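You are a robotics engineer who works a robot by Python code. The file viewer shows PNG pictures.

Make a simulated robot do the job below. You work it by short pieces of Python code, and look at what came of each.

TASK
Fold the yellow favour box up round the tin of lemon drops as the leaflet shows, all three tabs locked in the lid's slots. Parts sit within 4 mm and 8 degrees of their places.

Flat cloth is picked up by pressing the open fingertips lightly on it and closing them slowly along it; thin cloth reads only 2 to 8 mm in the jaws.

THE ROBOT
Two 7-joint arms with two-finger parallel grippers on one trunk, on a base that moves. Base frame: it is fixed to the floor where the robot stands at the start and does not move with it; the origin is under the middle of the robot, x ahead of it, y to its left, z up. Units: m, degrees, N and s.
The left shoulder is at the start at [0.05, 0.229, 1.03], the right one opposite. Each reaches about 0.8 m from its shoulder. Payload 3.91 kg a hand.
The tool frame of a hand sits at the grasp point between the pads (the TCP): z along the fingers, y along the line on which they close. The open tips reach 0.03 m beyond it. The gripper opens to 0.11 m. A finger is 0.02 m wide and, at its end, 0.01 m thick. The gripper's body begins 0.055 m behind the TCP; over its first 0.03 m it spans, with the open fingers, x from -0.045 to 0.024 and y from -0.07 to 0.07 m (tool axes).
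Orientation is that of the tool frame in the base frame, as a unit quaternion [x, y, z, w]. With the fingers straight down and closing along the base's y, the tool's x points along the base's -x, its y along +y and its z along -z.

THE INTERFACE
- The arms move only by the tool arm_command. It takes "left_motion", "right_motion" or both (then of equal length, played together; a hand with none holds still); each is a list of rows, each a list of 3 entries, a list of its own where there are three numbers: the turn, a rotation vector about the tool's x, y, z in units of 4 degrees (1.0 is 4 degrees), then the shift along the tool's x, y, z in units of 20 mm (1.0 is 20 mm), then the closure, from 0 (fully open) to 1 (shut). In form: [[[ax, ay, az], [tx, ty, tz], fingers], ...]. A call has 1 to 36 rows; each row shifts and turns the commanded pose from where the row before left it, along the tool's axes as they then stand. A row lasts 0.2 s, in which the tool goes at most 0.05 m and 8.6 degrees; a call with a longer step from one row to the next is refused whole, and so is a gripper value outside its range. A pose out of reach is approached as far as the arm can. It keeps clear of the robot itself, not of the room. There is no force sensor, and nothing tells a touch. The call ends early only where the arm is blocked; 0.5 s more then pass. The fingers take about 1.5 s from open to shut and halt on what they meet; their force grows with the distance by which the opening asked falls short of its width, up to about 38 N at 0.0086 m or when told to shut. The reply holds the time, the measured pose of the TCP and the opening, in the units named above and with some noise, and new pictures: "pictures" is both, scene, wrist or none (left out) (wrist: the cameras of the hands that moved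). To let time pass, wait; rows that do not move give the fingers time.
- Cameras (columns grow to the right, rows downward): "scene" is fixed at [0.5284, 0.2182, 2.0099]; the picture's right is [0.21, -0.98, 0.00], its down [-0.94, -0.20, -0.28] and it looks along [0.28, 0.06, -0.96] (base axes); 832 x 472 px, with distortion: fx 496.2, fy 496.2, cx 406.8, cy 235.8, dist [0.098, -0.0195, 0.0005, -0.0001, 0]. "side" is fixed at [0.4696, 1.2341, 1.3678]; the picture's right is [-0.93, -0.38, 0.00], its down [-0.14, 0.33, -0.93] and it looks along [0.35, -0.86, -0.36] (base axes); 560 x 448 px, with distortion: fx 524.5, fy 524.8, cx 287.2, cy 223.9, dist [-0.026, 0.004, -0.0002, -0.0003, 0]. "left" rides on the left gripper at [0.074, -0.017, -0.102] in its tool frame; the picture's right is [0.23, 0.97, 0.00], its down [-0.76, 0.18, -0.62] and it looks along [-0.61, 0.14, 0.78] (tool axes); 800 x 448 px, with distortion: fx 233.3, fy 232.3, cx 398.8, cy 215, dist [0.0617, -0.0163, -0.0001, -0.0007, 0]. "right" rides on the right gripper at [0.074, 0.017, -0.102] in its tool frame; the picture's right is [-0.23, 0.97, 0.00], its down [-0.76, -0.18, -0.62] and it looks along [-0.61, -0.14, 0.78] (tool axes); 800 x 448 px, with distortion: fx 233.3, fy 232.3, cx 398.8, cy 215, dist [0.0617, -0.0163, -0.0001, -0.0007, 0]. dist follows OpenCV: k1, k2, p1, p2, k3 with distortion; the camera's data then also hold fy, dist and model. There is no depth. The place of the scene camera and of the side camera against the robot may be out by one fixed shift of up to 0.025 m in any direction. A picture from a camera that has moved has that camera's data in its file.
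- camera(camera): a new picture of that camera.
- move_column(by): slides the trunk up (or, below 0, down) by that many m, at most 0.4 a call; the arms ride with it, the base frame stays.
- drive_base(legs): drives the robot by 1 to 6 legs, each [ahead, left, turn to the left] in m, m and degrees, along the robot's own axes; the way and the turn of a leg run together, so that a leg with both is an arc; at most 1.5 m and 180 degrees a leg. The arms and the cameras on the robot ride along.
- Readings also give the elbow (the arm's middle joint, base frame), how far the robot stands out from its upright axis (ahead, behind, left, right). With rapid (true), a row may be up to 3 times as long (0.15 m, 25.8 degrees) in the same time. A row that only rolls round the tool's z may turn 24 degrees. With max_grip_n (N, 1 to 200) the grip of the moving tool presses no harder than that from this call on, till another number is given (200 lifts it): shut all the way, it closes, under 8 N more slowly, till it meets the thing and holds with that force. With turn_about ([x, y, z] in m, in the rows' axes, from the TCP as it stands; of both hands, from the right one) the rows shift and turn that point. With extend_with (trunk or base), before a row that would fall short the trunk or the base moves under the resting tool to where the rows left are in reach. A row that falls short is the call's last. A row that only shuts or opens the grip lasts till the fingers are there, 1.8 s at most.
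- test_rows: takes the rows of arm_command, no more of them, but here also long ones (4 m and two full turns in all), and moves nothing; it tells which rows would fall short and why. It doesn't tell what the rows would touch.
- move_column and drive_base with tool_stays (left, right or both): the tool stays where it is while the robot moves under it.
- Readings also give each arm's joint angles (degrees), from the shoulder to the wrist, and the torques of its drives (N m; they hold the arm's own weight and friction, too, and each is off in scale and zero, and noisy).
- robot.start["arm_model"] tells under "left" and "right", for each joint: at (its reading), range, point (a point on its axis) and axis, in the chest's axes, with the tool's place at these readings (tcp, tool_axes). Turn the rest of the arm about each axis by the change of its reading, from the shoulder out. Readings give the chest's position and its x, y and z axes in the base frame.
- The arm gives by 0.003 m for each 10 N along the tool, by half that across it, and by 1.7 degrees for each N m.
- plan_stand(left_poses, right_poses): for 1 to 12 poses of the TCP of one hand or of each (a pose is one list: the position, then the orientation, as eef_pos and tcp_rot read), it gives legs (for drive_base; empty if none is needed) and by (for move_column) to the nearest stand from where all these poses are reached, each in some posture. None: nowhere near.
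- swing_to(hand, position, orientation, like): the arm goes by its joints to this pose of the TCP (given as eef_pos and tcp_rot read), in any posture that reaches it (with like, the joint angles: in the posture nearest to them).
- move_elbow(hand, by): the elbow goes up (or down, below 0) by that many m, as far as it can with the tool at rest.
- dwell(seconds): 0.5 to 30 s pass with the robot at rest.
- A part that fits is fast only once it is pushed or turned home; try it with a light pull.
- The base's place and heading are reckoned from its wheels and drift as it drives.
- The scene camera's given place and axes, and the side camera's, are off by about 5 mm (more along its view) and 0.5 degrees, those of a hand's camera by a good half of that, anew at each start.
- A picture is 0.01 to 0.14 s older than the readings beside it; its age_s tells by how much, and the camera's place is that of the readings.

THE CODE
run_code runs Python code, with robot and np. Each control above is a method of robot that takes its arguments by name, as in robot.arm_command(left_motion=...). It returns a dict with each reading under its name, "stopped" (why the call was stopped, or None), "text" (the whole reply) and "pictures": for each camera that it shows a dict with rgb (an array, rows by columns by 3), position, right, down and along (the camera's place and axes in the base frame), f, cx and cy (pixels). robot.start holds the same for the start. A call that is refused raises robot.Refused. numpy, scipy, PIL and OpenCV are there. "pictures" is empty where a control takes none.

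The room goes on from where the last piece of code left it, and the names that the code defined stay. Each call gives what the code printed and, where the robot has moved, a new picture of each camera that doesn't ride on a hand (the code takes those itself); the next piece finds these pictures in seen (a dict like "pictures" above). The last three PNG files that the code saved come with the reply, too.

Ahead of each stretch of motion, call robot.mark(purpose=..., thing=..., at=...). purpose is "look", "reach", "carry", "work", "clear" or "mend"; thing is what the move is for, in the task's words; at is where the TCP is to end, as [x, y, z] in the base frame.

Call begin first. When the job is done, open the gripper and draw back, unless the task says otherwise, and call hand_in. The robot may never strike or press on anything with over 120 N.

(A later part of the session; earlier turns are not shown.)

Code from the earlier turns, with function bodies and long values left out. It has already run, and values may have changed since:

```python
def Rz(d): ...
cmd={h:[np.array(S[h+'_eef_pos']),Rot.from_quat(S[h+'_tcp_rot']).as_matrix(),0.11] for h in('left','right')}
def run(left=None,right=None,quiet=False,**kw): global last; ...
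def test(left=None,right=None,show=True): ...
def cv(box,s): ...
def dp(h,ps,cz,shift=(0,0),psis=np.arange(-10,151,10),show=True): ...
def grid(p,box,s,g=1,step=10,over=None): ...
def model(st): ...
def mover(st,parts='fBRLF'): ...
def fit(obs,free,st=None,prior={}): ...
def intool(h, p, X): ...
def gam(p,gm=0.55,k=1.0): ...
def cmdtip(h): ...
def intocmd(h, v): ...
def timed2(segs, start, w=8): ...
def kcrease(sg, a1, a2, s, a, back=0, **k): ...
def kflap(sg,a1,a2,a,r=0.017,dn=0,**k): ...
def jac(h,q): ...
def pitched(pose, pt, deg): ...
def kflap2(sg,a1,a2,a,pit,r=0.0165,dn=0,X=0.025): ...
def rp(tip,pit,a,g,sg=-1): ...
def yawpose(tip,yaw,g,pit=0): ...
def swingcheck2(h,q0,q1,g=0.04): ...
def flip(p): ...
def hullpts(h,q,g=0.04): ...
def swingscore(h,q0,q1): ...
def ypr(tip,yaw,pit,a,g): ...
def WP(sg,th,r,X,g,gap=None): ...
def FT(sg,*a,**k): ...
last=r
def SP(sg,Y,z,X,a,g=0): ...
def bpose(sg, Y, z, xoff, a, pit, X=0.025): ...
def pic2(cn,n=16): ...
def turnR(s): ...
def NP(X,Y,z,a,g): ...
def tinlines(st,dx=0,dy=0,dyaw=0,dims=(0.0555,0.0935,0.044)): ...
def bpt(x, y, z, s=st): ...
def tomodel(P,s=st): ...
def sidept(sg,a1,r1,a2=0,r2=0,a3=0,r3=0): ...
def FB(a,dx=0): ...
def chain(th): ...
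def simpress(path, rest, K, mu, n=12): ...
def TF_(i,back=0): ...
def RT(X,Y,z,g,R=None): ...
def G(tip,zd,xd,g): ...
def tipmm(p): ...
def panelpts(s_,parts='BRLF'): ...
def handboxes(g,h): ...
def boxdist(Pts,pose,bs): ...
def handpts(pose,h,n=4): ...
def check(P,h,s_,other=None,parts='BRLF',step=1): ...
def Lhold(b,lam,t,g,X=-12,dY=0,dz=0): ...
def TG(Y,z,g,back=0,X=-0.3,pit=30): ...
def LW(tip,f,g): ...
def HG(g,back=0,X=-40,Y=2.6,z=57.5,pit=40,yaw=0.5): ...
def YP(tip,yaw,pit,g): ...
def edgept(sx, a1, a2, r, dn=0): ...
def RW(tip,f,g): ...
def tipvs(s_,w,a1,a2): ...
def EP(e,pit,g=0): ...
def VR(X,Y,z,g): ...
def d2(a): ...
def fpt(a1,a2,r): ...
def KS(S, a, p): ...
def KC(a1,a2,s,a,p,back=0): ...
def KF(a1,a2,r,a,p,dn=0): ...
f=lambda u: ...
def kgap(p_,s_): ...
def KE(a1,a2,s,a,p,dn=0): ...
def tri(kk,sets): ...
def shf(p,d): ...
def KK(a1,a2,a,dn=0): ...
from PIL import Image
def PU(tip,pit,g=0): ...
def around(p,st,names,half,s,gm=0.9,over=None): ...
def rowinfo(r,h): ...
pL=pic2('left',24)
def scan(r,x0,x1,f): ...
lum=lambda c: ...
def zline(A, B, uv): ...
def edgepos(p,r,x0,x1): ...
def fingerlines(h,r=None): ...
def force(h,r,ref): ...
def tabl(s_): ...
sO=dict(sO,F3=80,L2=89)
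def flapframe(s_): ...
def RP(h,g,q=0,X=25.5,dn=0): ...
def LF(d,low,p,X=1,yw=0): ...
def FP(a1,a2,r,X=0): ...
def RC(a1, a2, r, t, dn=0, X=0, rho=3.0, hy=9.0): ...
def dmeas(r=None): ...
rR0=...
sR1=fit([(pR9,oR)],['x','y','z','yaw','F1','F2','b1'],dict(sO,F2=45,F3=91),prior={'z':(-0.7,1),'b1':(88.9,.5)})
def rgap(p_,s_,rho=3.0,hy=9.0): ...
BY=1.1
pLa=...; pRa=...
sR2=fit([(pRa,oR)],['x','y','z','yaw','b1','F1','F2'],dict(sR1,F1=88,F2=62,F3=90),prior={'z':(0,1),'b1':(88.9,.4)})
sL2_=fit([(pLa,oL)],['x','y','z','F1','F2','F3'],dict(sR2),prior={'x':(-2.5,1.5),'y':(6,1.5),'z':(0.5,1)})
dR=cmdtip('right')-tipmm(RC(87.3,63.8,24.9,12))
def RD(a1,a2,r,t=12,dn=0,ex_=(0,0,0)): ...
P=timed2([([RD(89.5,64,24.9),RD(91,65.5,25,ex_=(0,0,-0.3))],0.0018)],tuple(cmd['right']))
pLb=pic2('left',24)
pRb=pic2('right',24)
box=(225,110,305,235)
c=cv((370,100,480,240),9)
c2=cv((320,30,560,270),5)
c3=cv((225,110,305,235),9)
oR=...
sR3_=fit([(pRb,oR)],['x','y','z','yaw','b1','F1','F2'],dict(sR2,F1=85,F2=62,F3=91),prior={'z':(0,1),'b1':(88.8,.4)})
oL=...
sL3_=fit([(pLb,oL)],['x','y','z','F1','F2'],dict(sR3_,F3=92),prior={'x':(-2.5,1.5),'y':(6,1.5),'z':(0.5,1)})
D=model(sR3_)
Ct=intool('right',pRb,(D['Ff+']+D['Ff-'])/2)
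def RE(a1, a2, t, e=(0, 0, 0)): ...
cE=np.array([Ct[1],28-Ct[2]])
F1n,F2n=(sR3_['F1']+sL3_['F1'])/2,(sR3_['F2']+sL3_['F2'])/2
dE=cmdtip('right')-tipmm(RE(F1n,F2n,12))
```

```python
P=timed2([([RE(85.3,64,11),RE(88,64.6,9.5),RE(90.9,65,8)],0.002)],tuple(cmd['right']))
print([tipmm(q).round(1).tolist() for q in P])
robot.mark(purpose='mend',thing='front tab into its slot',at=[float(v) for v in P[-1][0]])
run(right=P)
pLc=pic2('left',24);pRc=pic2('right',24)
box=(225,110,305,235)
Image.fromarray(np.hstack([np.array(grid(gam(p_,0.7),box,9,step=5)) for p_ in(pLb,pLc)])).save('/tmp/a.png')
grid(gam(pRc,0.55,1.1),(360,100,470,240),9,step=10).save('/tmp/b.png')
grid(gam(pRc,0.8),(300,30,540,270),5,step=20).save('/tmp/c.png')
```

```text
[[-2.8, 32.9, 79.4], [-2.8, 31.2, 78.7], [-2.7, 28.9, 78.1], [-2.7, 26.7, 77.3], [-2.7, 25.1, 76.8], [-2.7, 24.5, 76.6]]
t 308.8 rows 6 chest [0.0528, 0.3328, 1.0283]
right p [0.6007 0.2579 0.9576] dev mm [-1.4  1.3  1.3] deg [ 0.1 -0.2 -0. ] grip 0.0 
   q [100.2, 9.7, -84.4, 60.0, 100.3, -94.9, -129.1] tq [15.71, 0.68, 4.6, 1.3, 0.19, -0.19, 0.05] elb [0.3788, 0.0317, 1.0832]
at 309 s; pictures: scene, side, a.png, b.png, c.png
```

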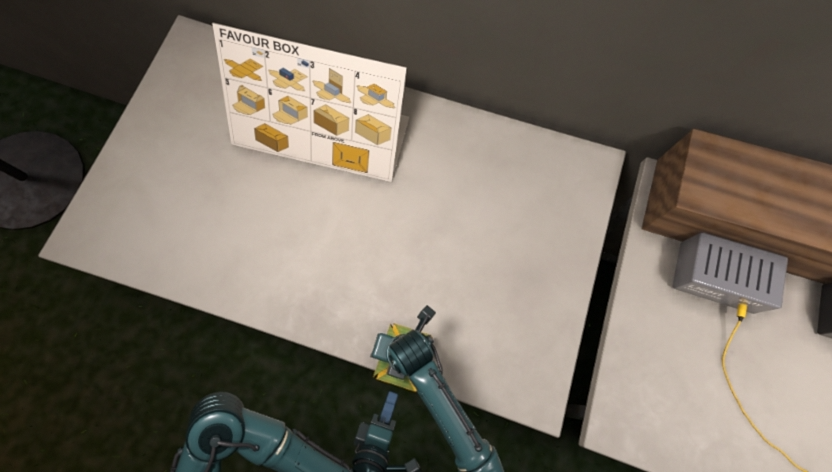

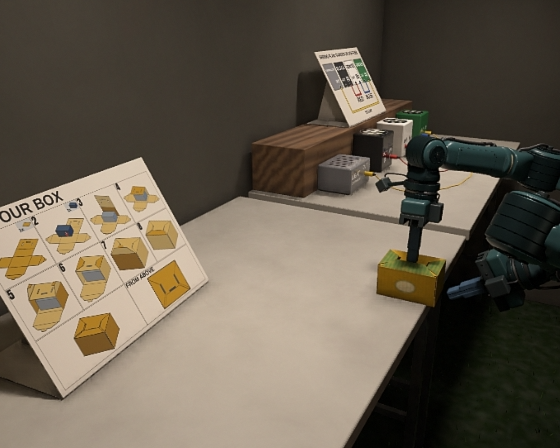

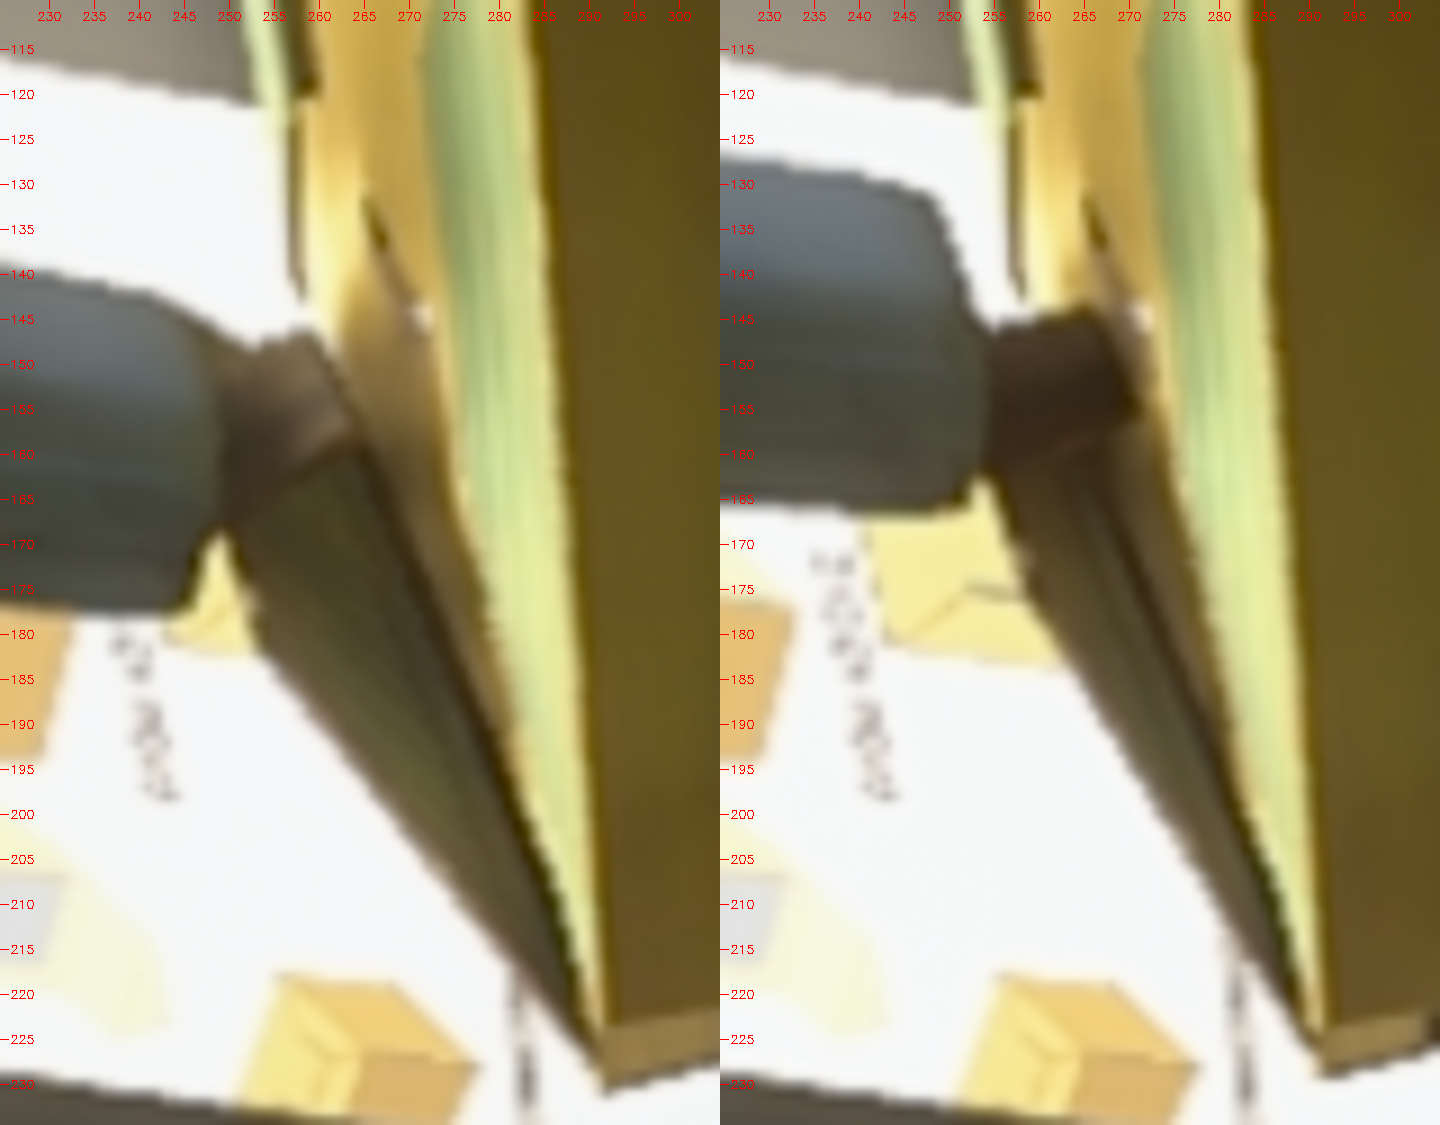

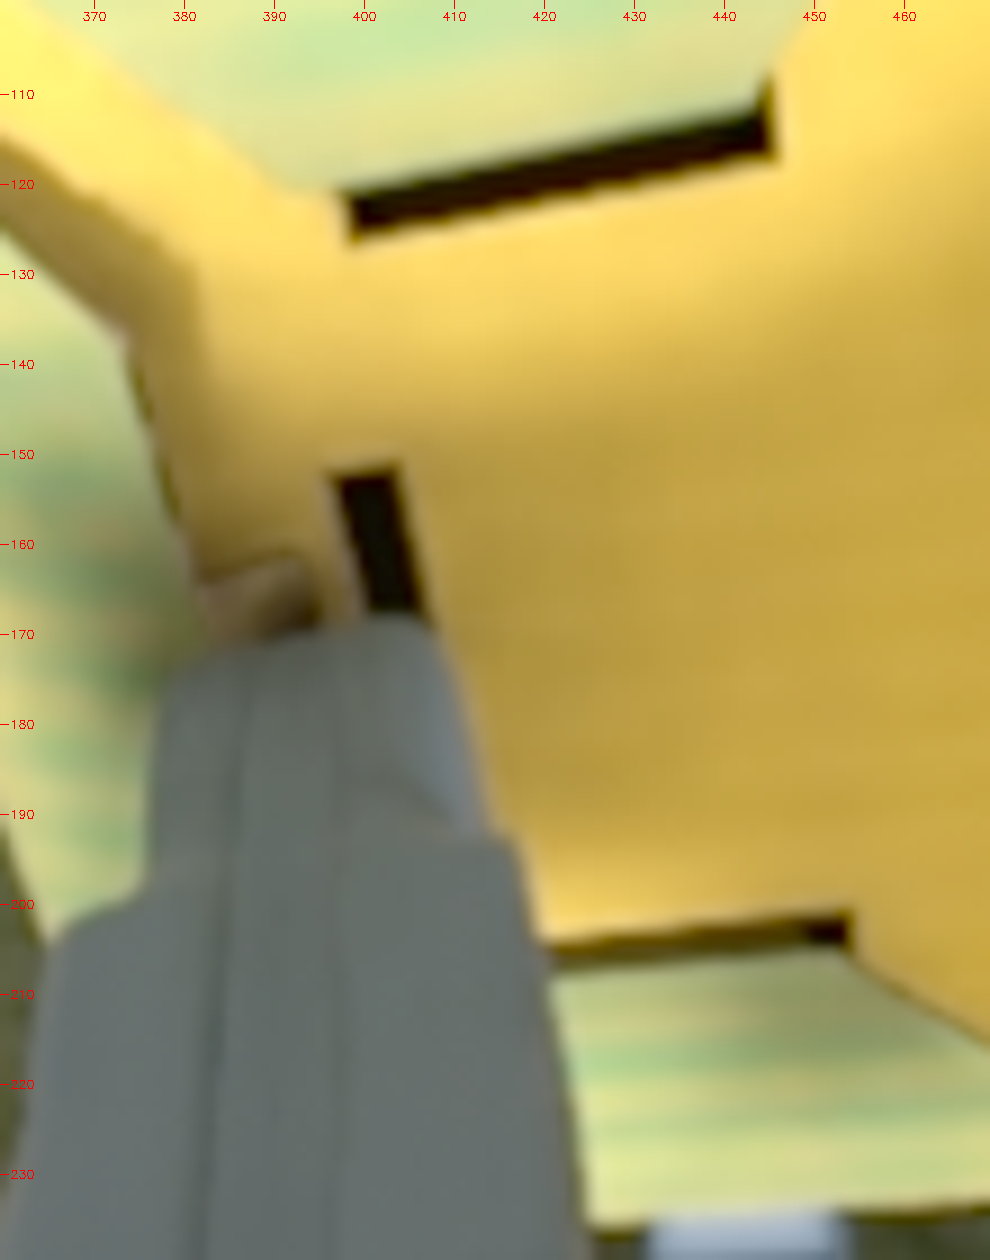

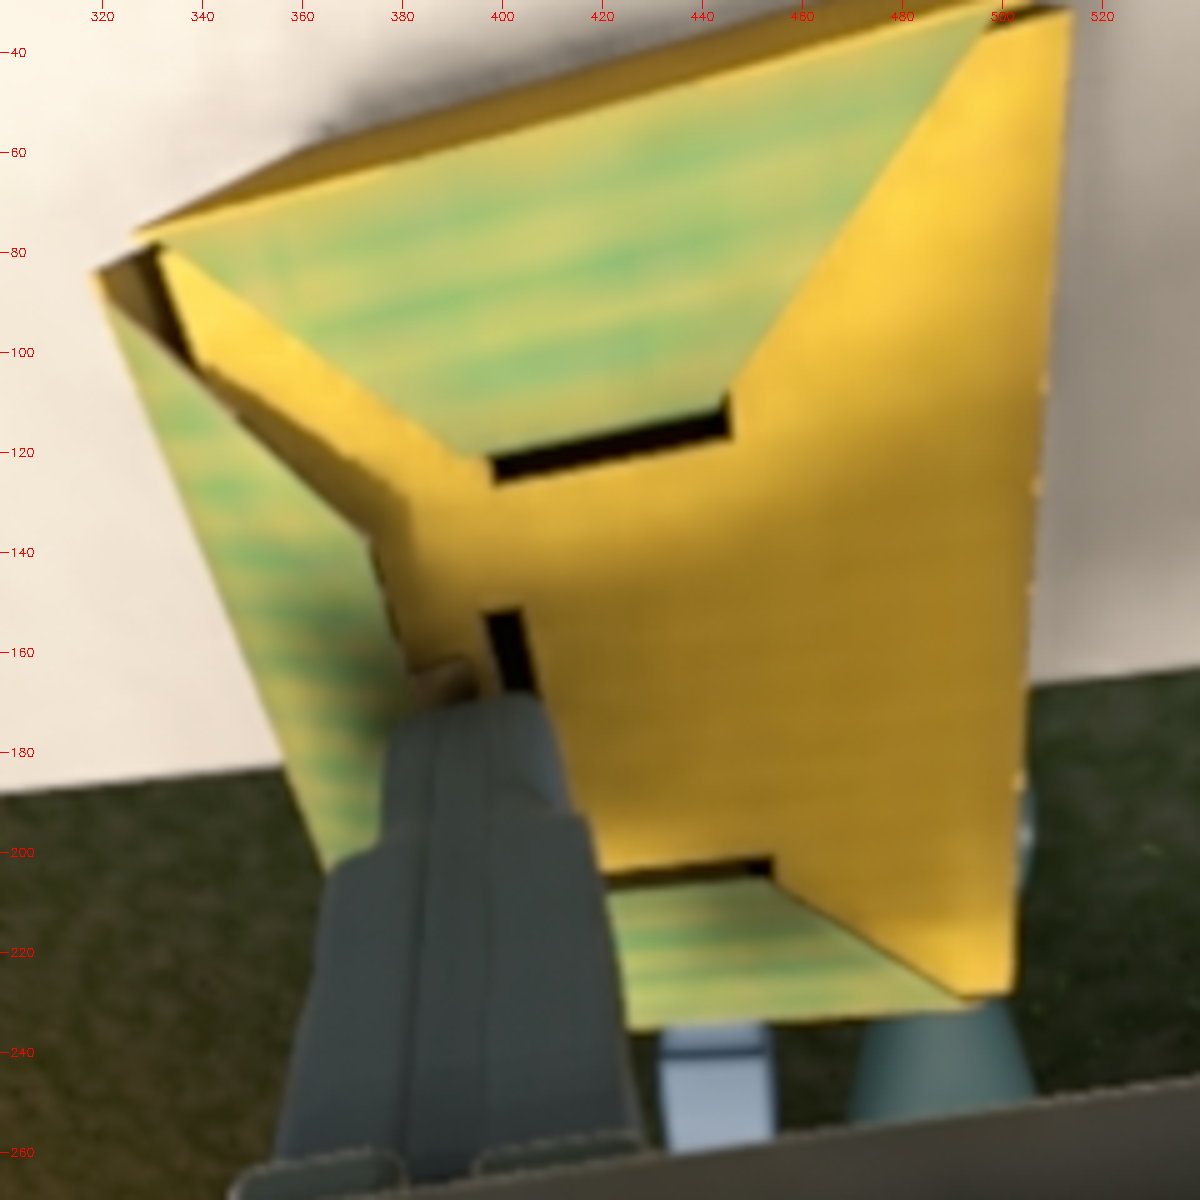

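```python
c=cv((360,100,470,240),9);c2=cv((300,30,540,270),5);c3=cv((225,110,305,235),9)
oR={'Sf1r':c(330,472),'Sf0r':c(402,460),'Si1r':c(350,243),'Si0r':c(781,158),'Si0l':c(856,906),'Ff-':c(122,337),'Fb-':c(195,583),'Ft-':c(301,552),'Fw-':c2(95,273),'Ber':c2(160,250),'Rw+':c2(132,235),'Btl':c2(1015,992),'Btr':c2(1072,12)}
sR4=fit([(pRc,oR)],['x','y','z','yaw','b1','F1','F2'],dict(sR2,F1=86,F2=68,F3=91),prior={'z':(0,1),'b1':(88.8,.4)})
oL={'Ft-':c3(1090-720,305),'Ft+':c3(1140-720,412),'Fb+':c3(1005-720,475),'Ff+':c3(1030-720,612),'Fw+':c3(1320-720,1076),'Lw+':c3(596,1036),'Sf0r':c3(366,195),'Si1r':c3(322,98),'Rw+':c3(303,298)}
sL4_=fit([(pLc,oL)],['x','y','z','F1','F2','F3'],dict(sR4,F3=92),prior={'x':(-3,1),'y':(6.4,1),'z':(1,1),'F3':(92,4)})
for s_ in(sR4,sL4_): print(*tipvs(s_,'F',s_['F1'],s_['F2']))
D=model(sR4);Ct=intool('right',pRc,(D['Ff+']+D['Ff-'])/2);print('edge in tool',Ct.round(1),'by cmd',intocmd('right',Ct).round(1),'slot by cmd',intocmd('right',intool('right',pRc,D['Sf'])).round(1))
pLc2=pic2('left',40);box=(240,120,285,175)
Image.fromarray(np.hstack([np.array(grid(gam(pLc2,0.5,1.15),box,16,step=5,over=o)) for o in(None,mover(sL4_,'BF')+fingerlines('right'))])).save('/tmp/a.png')
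pS=pic2('side',24);grid(gam(pS,0.7),(385,240,445,285),20,step=5).save('/tmp/b.png')
```

```text
rms 0.53 x=-1.2±0.1 y=6.0±0.3 z=0.1±0.4 yaw=91.2±0.1 b1=88.6±0.3 F1=86.3±0.4 F2=69.3±1.3
rms 0.86 x=-3.2±0.7 y=6.7±0.4 z=0.9±0.2 F1=86.1±0.4 F2=70.9±0.8 F3=92.0±2.1
[-0.1  5.4  1.8] [-0.2 10.  12.4]
[-0.1  5.8  1. ] [-0.2  9.9 11.7]
edge in tool [ 1.2 -5.7 28.5] by cmd [-1.5 30.3 76.9] slot by cmd [-1.4 20.3 64.5]
at 309 s; pictures: a.png, b.png
```

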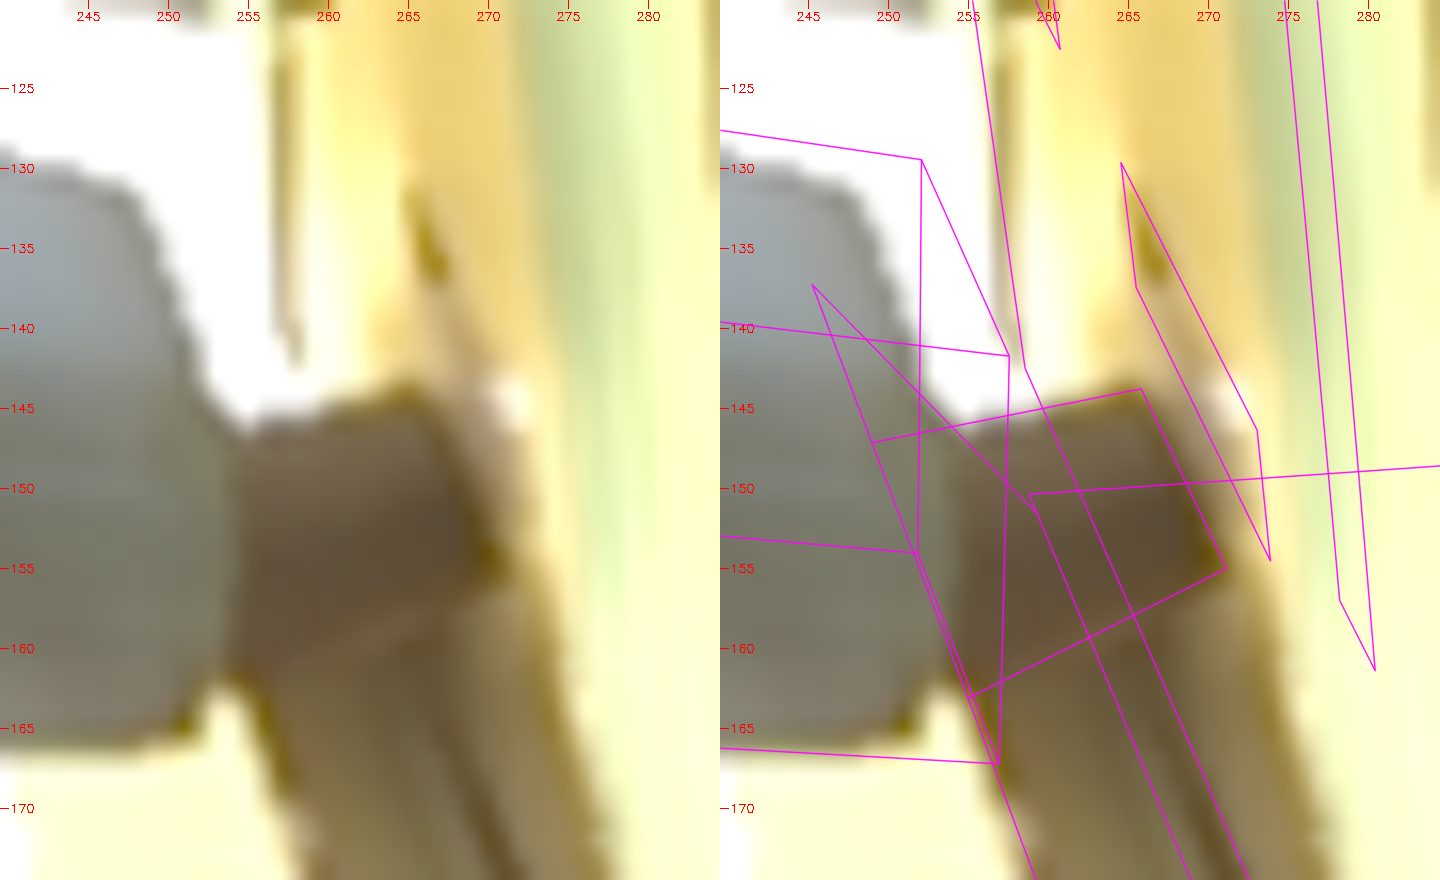

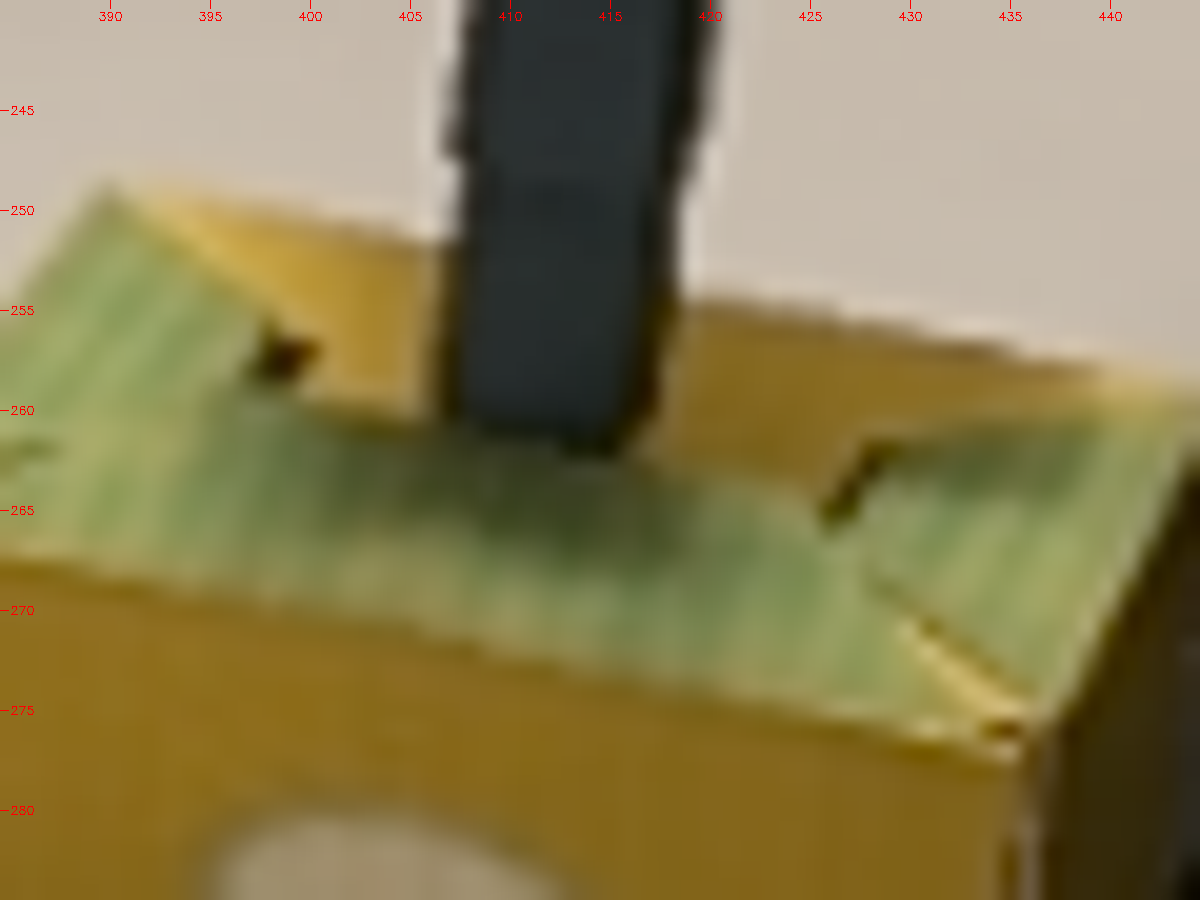

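```python
cE=np.array([-5.7,-1.0]);dE=np.zeros(3);dE=cmdtip('right')-tipmm(RE(86.2,70,8));print(dE)
P=timed2([([RE(86.3,69.8,-1),RE(86.8,68.6,-10)],0.004),([RE(89,66.7,-12),RE(91,65.6,-12)],0.002)],tuple(cmd['right']),w=5)
print([tipmm(q).round(1).tolist() for q in P])
check(P,'right',sO,other=[tuple(cmd['left'])],parts='BRL')
r=test(right=P)
if 'every row is in reach' in r['text']:
    robot.mark(purpose='mend',thing='front tab into its slot',at=[float(v) for v in P[-1][0]])
    run(right=P)
    pLd=pic2('left',24);pRd=pic2('right',24)
    box=(225,110,305,235)
    Image.fromarray(np.hstack([np.array(grid(gam(p_,0.7),box,9,step=5)) for p_ in(pLc,pLd)])).save('/tmp/a.png')
    grid(gam(pRd,0.55,1.1),(360,100,470,240),9,step=10).save('/tmp/b.png')
    grid(gam(pRd,0.8),(290,30,530,270),5,step=20).save('/tmp/c.png')
```

```text
[-0.0014  0.0735 -1.9477]
[[-2.7, 24.6, 76.7], [-2.7, 24.6, 77.0], [-2.7, 24.6, 77.6], [-2.7, 25.0, 78.3], [-2.6, 23.4, 78.9], [-2.6, 21.0, 78.8], [-2.6, 19.7, 78.6], [-2.6, 19.3, 78.5]]
right 12/88/t78/o79 13/91/t79/o80 13/95/t80/o81 13/94/t80/o80 13/92/t79/o80 13/91/t79/o79 13/91/t79/o79 13/91/t79/o79
every row is in reach
t 310.5 rows 8 chest [0.0527, 0.3321, 1.0306]
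right p [0.6012 0.2616 0.9585] dev mm [-1.3  0.6  0.6] deg [-0.1 -0.2 -0.1] grip 0.0 
   q [104.2, -3.1, -93.3, 47.5, 95.0, -105.6, -131.7] tq [15.94, 0.94, 3.68, 0.32, -0.06, -0.31, 0.02] elb [0.3778, 0.1055, 1.1066]
at 311 s; pictures: scene, side, a.png, b.png, c.png
```

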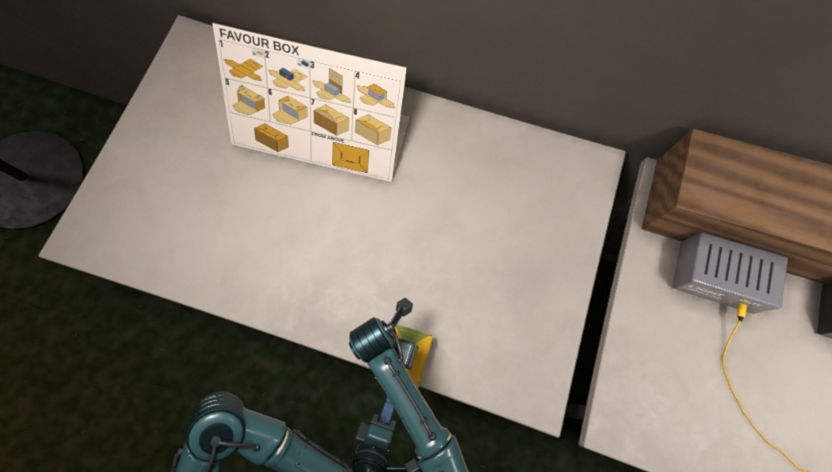

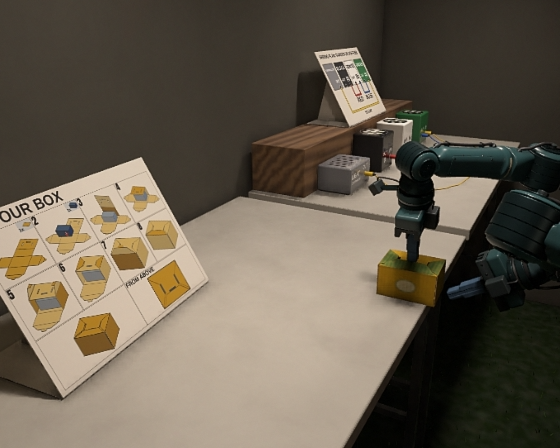

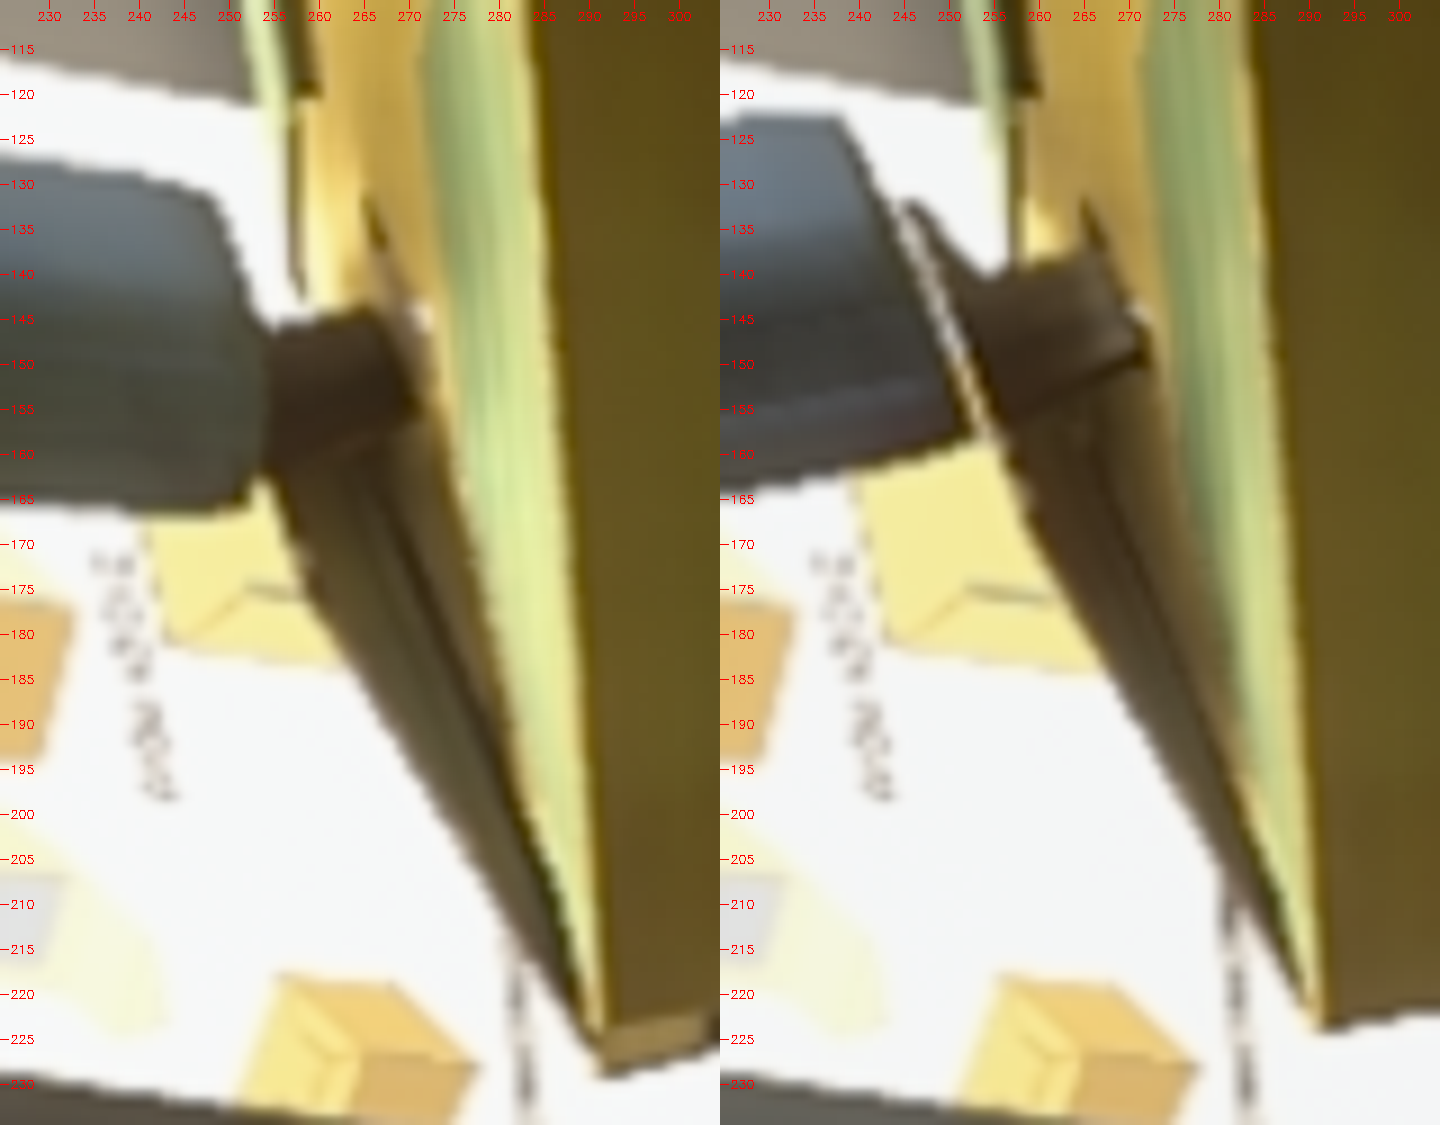

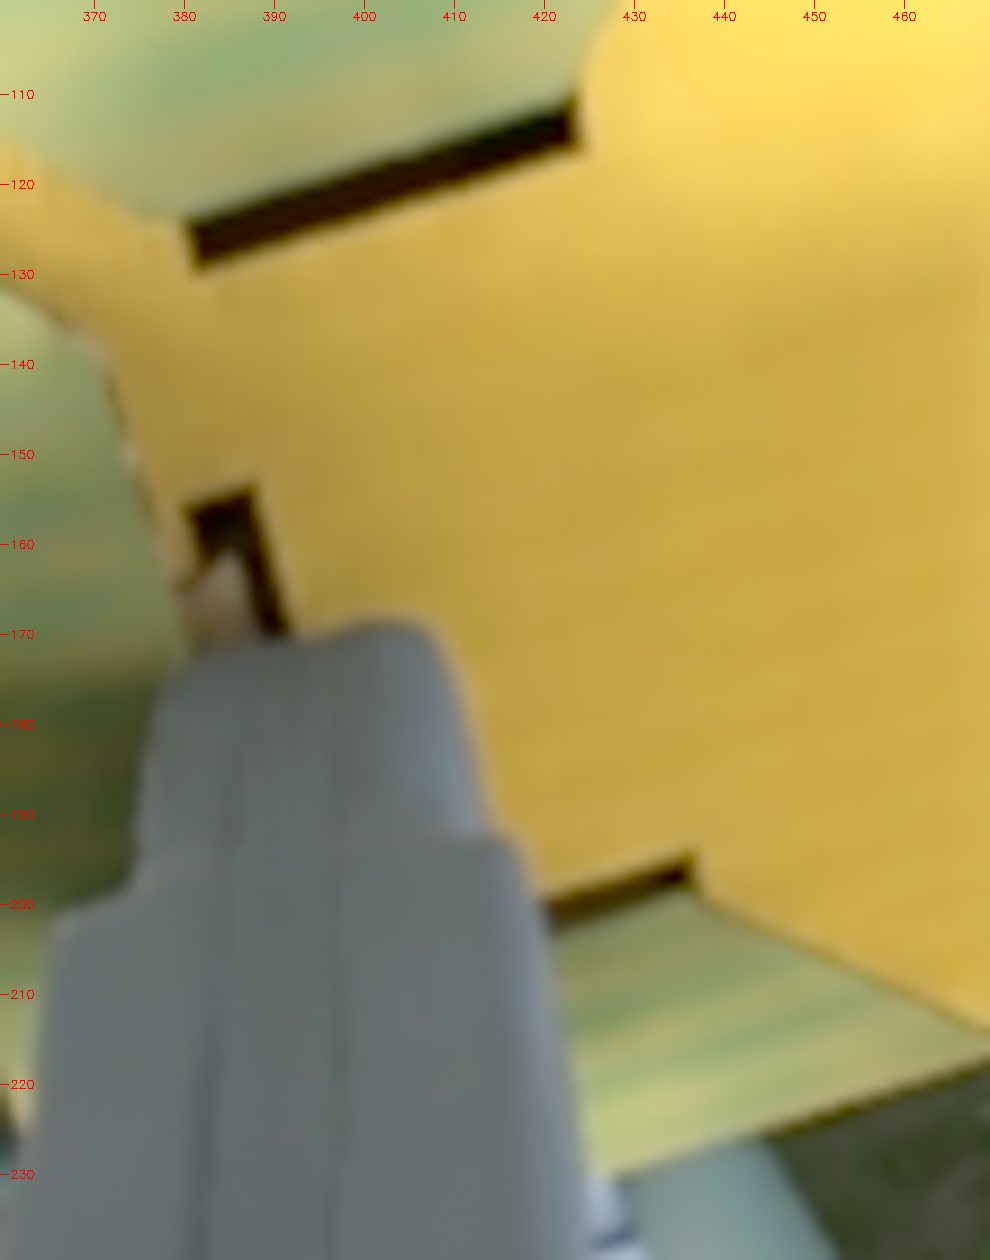

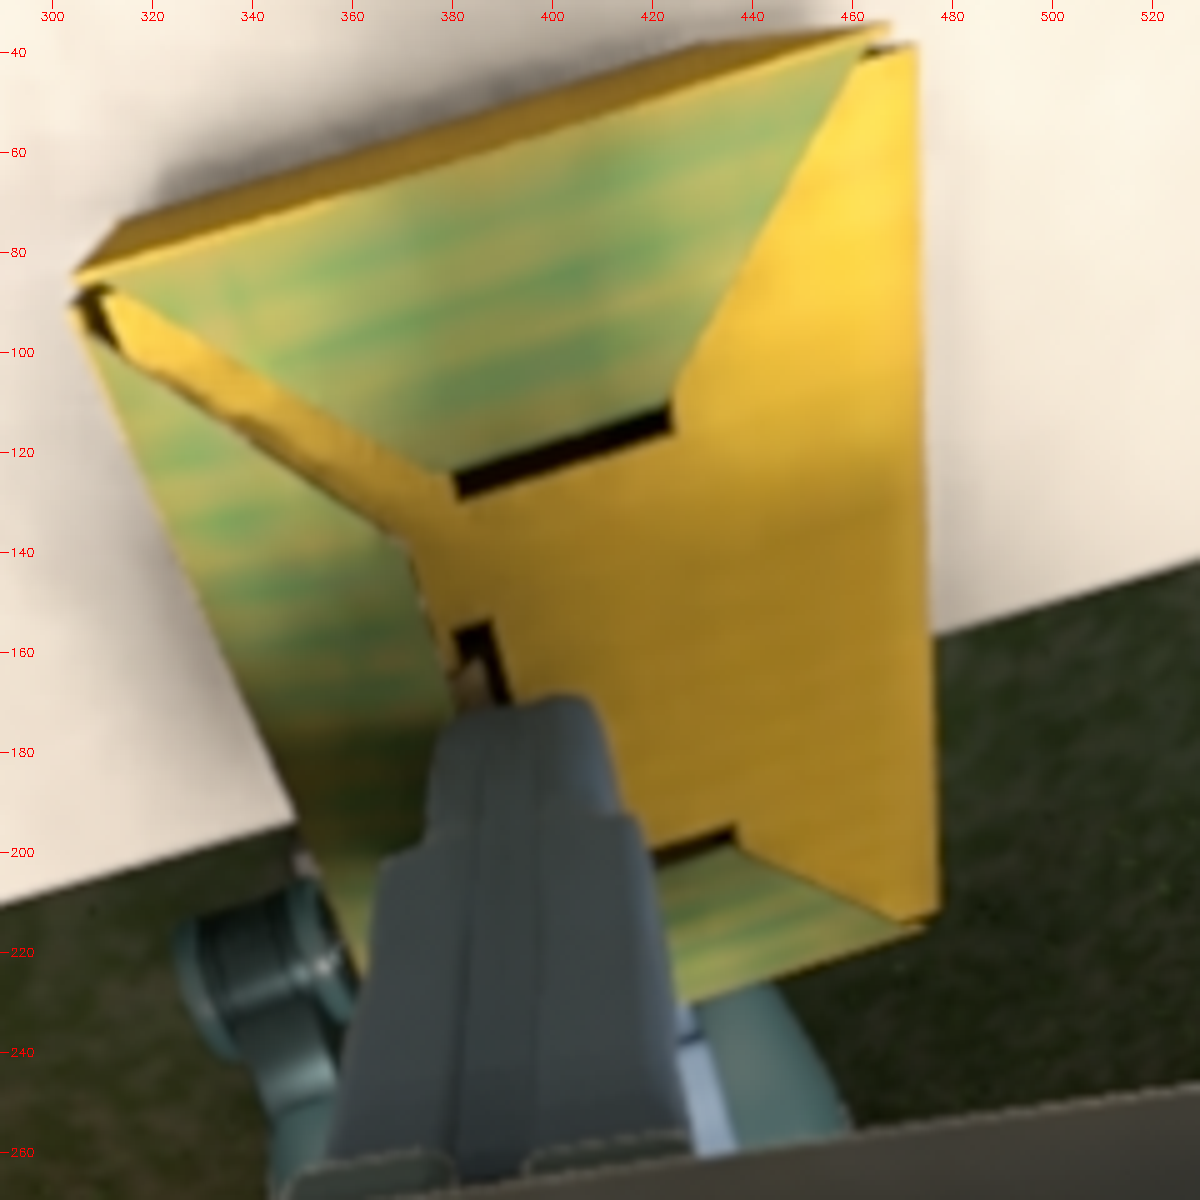

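```python
c=cv((360,100,470,240),9);c2=cv((290,30,530,270),5);c3=cv((225,110,305,235),9)
oR={'Sf1r':c(184,506),'Sf0r':c(256,482),'Si1r':c(196,272),'Si0r':c(586,148),'Si0l':c(694,850),'Ff-':c(102,348),'Fb-':c(180,596),'Ft-':c(232,548),'Fw-':c2(70,305),'Ber':c2(105,292),'Rw+':c2(73,274),'Btl':c2(941,911),'Btr':c2(917,44)}
sR5_=fit([(pRd,oR)],['x','y','z','yaw','b1','F1','F2'],dict(sR2,F1=91,F2=66,F3=91),prior={'z':(0,1),'b1':(88.8,.4)})
oL={'Ft-':c3(1095-720,252),'Ft+':c3(1148-720,358),'Fb+':c3(1000-720,425),'Ff-':c3(906-720,200),'Fw+':c3(1316-720,1028),'Sf0r':c3(366,198),'Si1r':c3(322,98)}
sL5_=fit([(pLd,oL)],['x','y','z','F1','F2','F3'],dict(sR5_,F3=92),prior={'x':(-3.2,0.7),'y':(6.6,0.5),'z':(1,0.5),'F3':(92,4)})
for s_ in(sR5_,sL5_): print(*tipvs(s_,'F',s_['F1'],s_['F2']))
D=model(sR5_);Ct=intool('right',pRd,(D['Ff+']+D['Ff-'])/2);print('edge in tool',Ct.round(1),'by cmd',intocmd('right',Ct).round(1),'slot by cmd',intocmd('right',intool('right',pRd,D['Sf'])).round(1))
for a1,a2 in((91,72),(91,78),(91,84),(91,89)): print(a1,a2,*tipvs(sR5_,'F',a1,a2))
```

```text
rms 0.53 x=-1.1±0.1 y=6.5±0.3 z=-0.4±0.4 yaw=91.1±0.2 b1=88.5±0.3 F1=90.3±0.3 F2=67.5±1.4
rms 0.79 x=-2.9±0.6 y=6.7±0.3 z=0.8±0.2 F1=89.9±0.4 F2=69.1±0.8 F3=91.8±2.1
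[-0.   0.8  0.8] [-0.1  4.9 11.5]
[-0.   1.4  0.1] [-0.1  5.2 11. ]
edge in tool [ 1.  -7.1 28.9] by cmd [-1.7 26.1 76.2] slot by cmd [-1.7 21.2 64.6]
91 72 [-0.   0.1 -1.9] [-0.1  3.3  9.2]
91 78 [-0.   0.6 -5. ] [-0.   2.6  6.4]
91 84 [-0.   1.4 -8. ] [-0.   2.2  3.5]
91 89 [ -0.    2.3 -10.4] [-0.   2.1  1.1]
at 311 s; pictures: none, as the robot has not moved
```

```python
cE=np.array([-7.1,-0.9]);dE=np.zeros(3);dE=cmdtip('right')-tipmm(RE(90.1,68.3,-12));print(dE)
rR1=last
P=timed2([([RE(91,72,-12.5),RE(91.3,78,-13),RE(91.3,85.5,-14,e=(0,0,-0.5))],0.0022)],tuple(cmd['right']),w=5)
print([tipmm(q).round(1).tolist() for q in P])
r=test(right=P)
if 'every row is in reach' in r['text']:
    robot.mark(purpose='mend',thing='front tab into its slot',at=[float(v) for v in P[-1][0]])
    run(right=P)
    print('F',force('right',last,rR1),rowinfo(last,'right')[0])
    pLe=pic2('left',24);pRe=pic2('right',24)
    box=(225,110,305,235)
    Image.fromarray(np.hstack([np.array(grid(gam(p_,0.7),box,9,step=5)) for p_ in(pL,pLe)])).save('/tmp/a.png')
    grid(gam(pRe,0.55,1.1),(350,100,460,240),9,step=10).save('/tmp/b.png')
    grid(gam(pRe,0.8),(290,30,530,270),5,step=20).save('/tmp/c.png')
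```

```text
[-0.0144  0.7481 -1.3529]
[[-2.6, 18.8, 78.0], [-2.5, 17.5, 76.4], [-2.5, 16.6, 74.4], [-2.5, 16.3, 72.2], [-2.5, 16.2, 70.3], [-2.5, 16.1, 69.7]]
every row is in reach
t 312.0 rows 6 chest [0.0525, 0.3321, 1.0306]
right p [0.6024 0.2587 0.951 ] dev mm [ 0.1 -0.1  2.2] deg [-0.  -0.2 -0. ] grip 0.0 
   q [103.5, -3.5, -94.2, 47.6, 93.8, -105.9, -131.7] tq [14.49, 0.51, 3.12, 0.36, -0.06, -0.03, 0.08] elb [0.381, 0.1065, 1.1041]
F [-0.9 -0.3  3. ] [-2.3 16.  71.8]
at 312 s; pictures: scene, side, a.png, b.png, c.png
```

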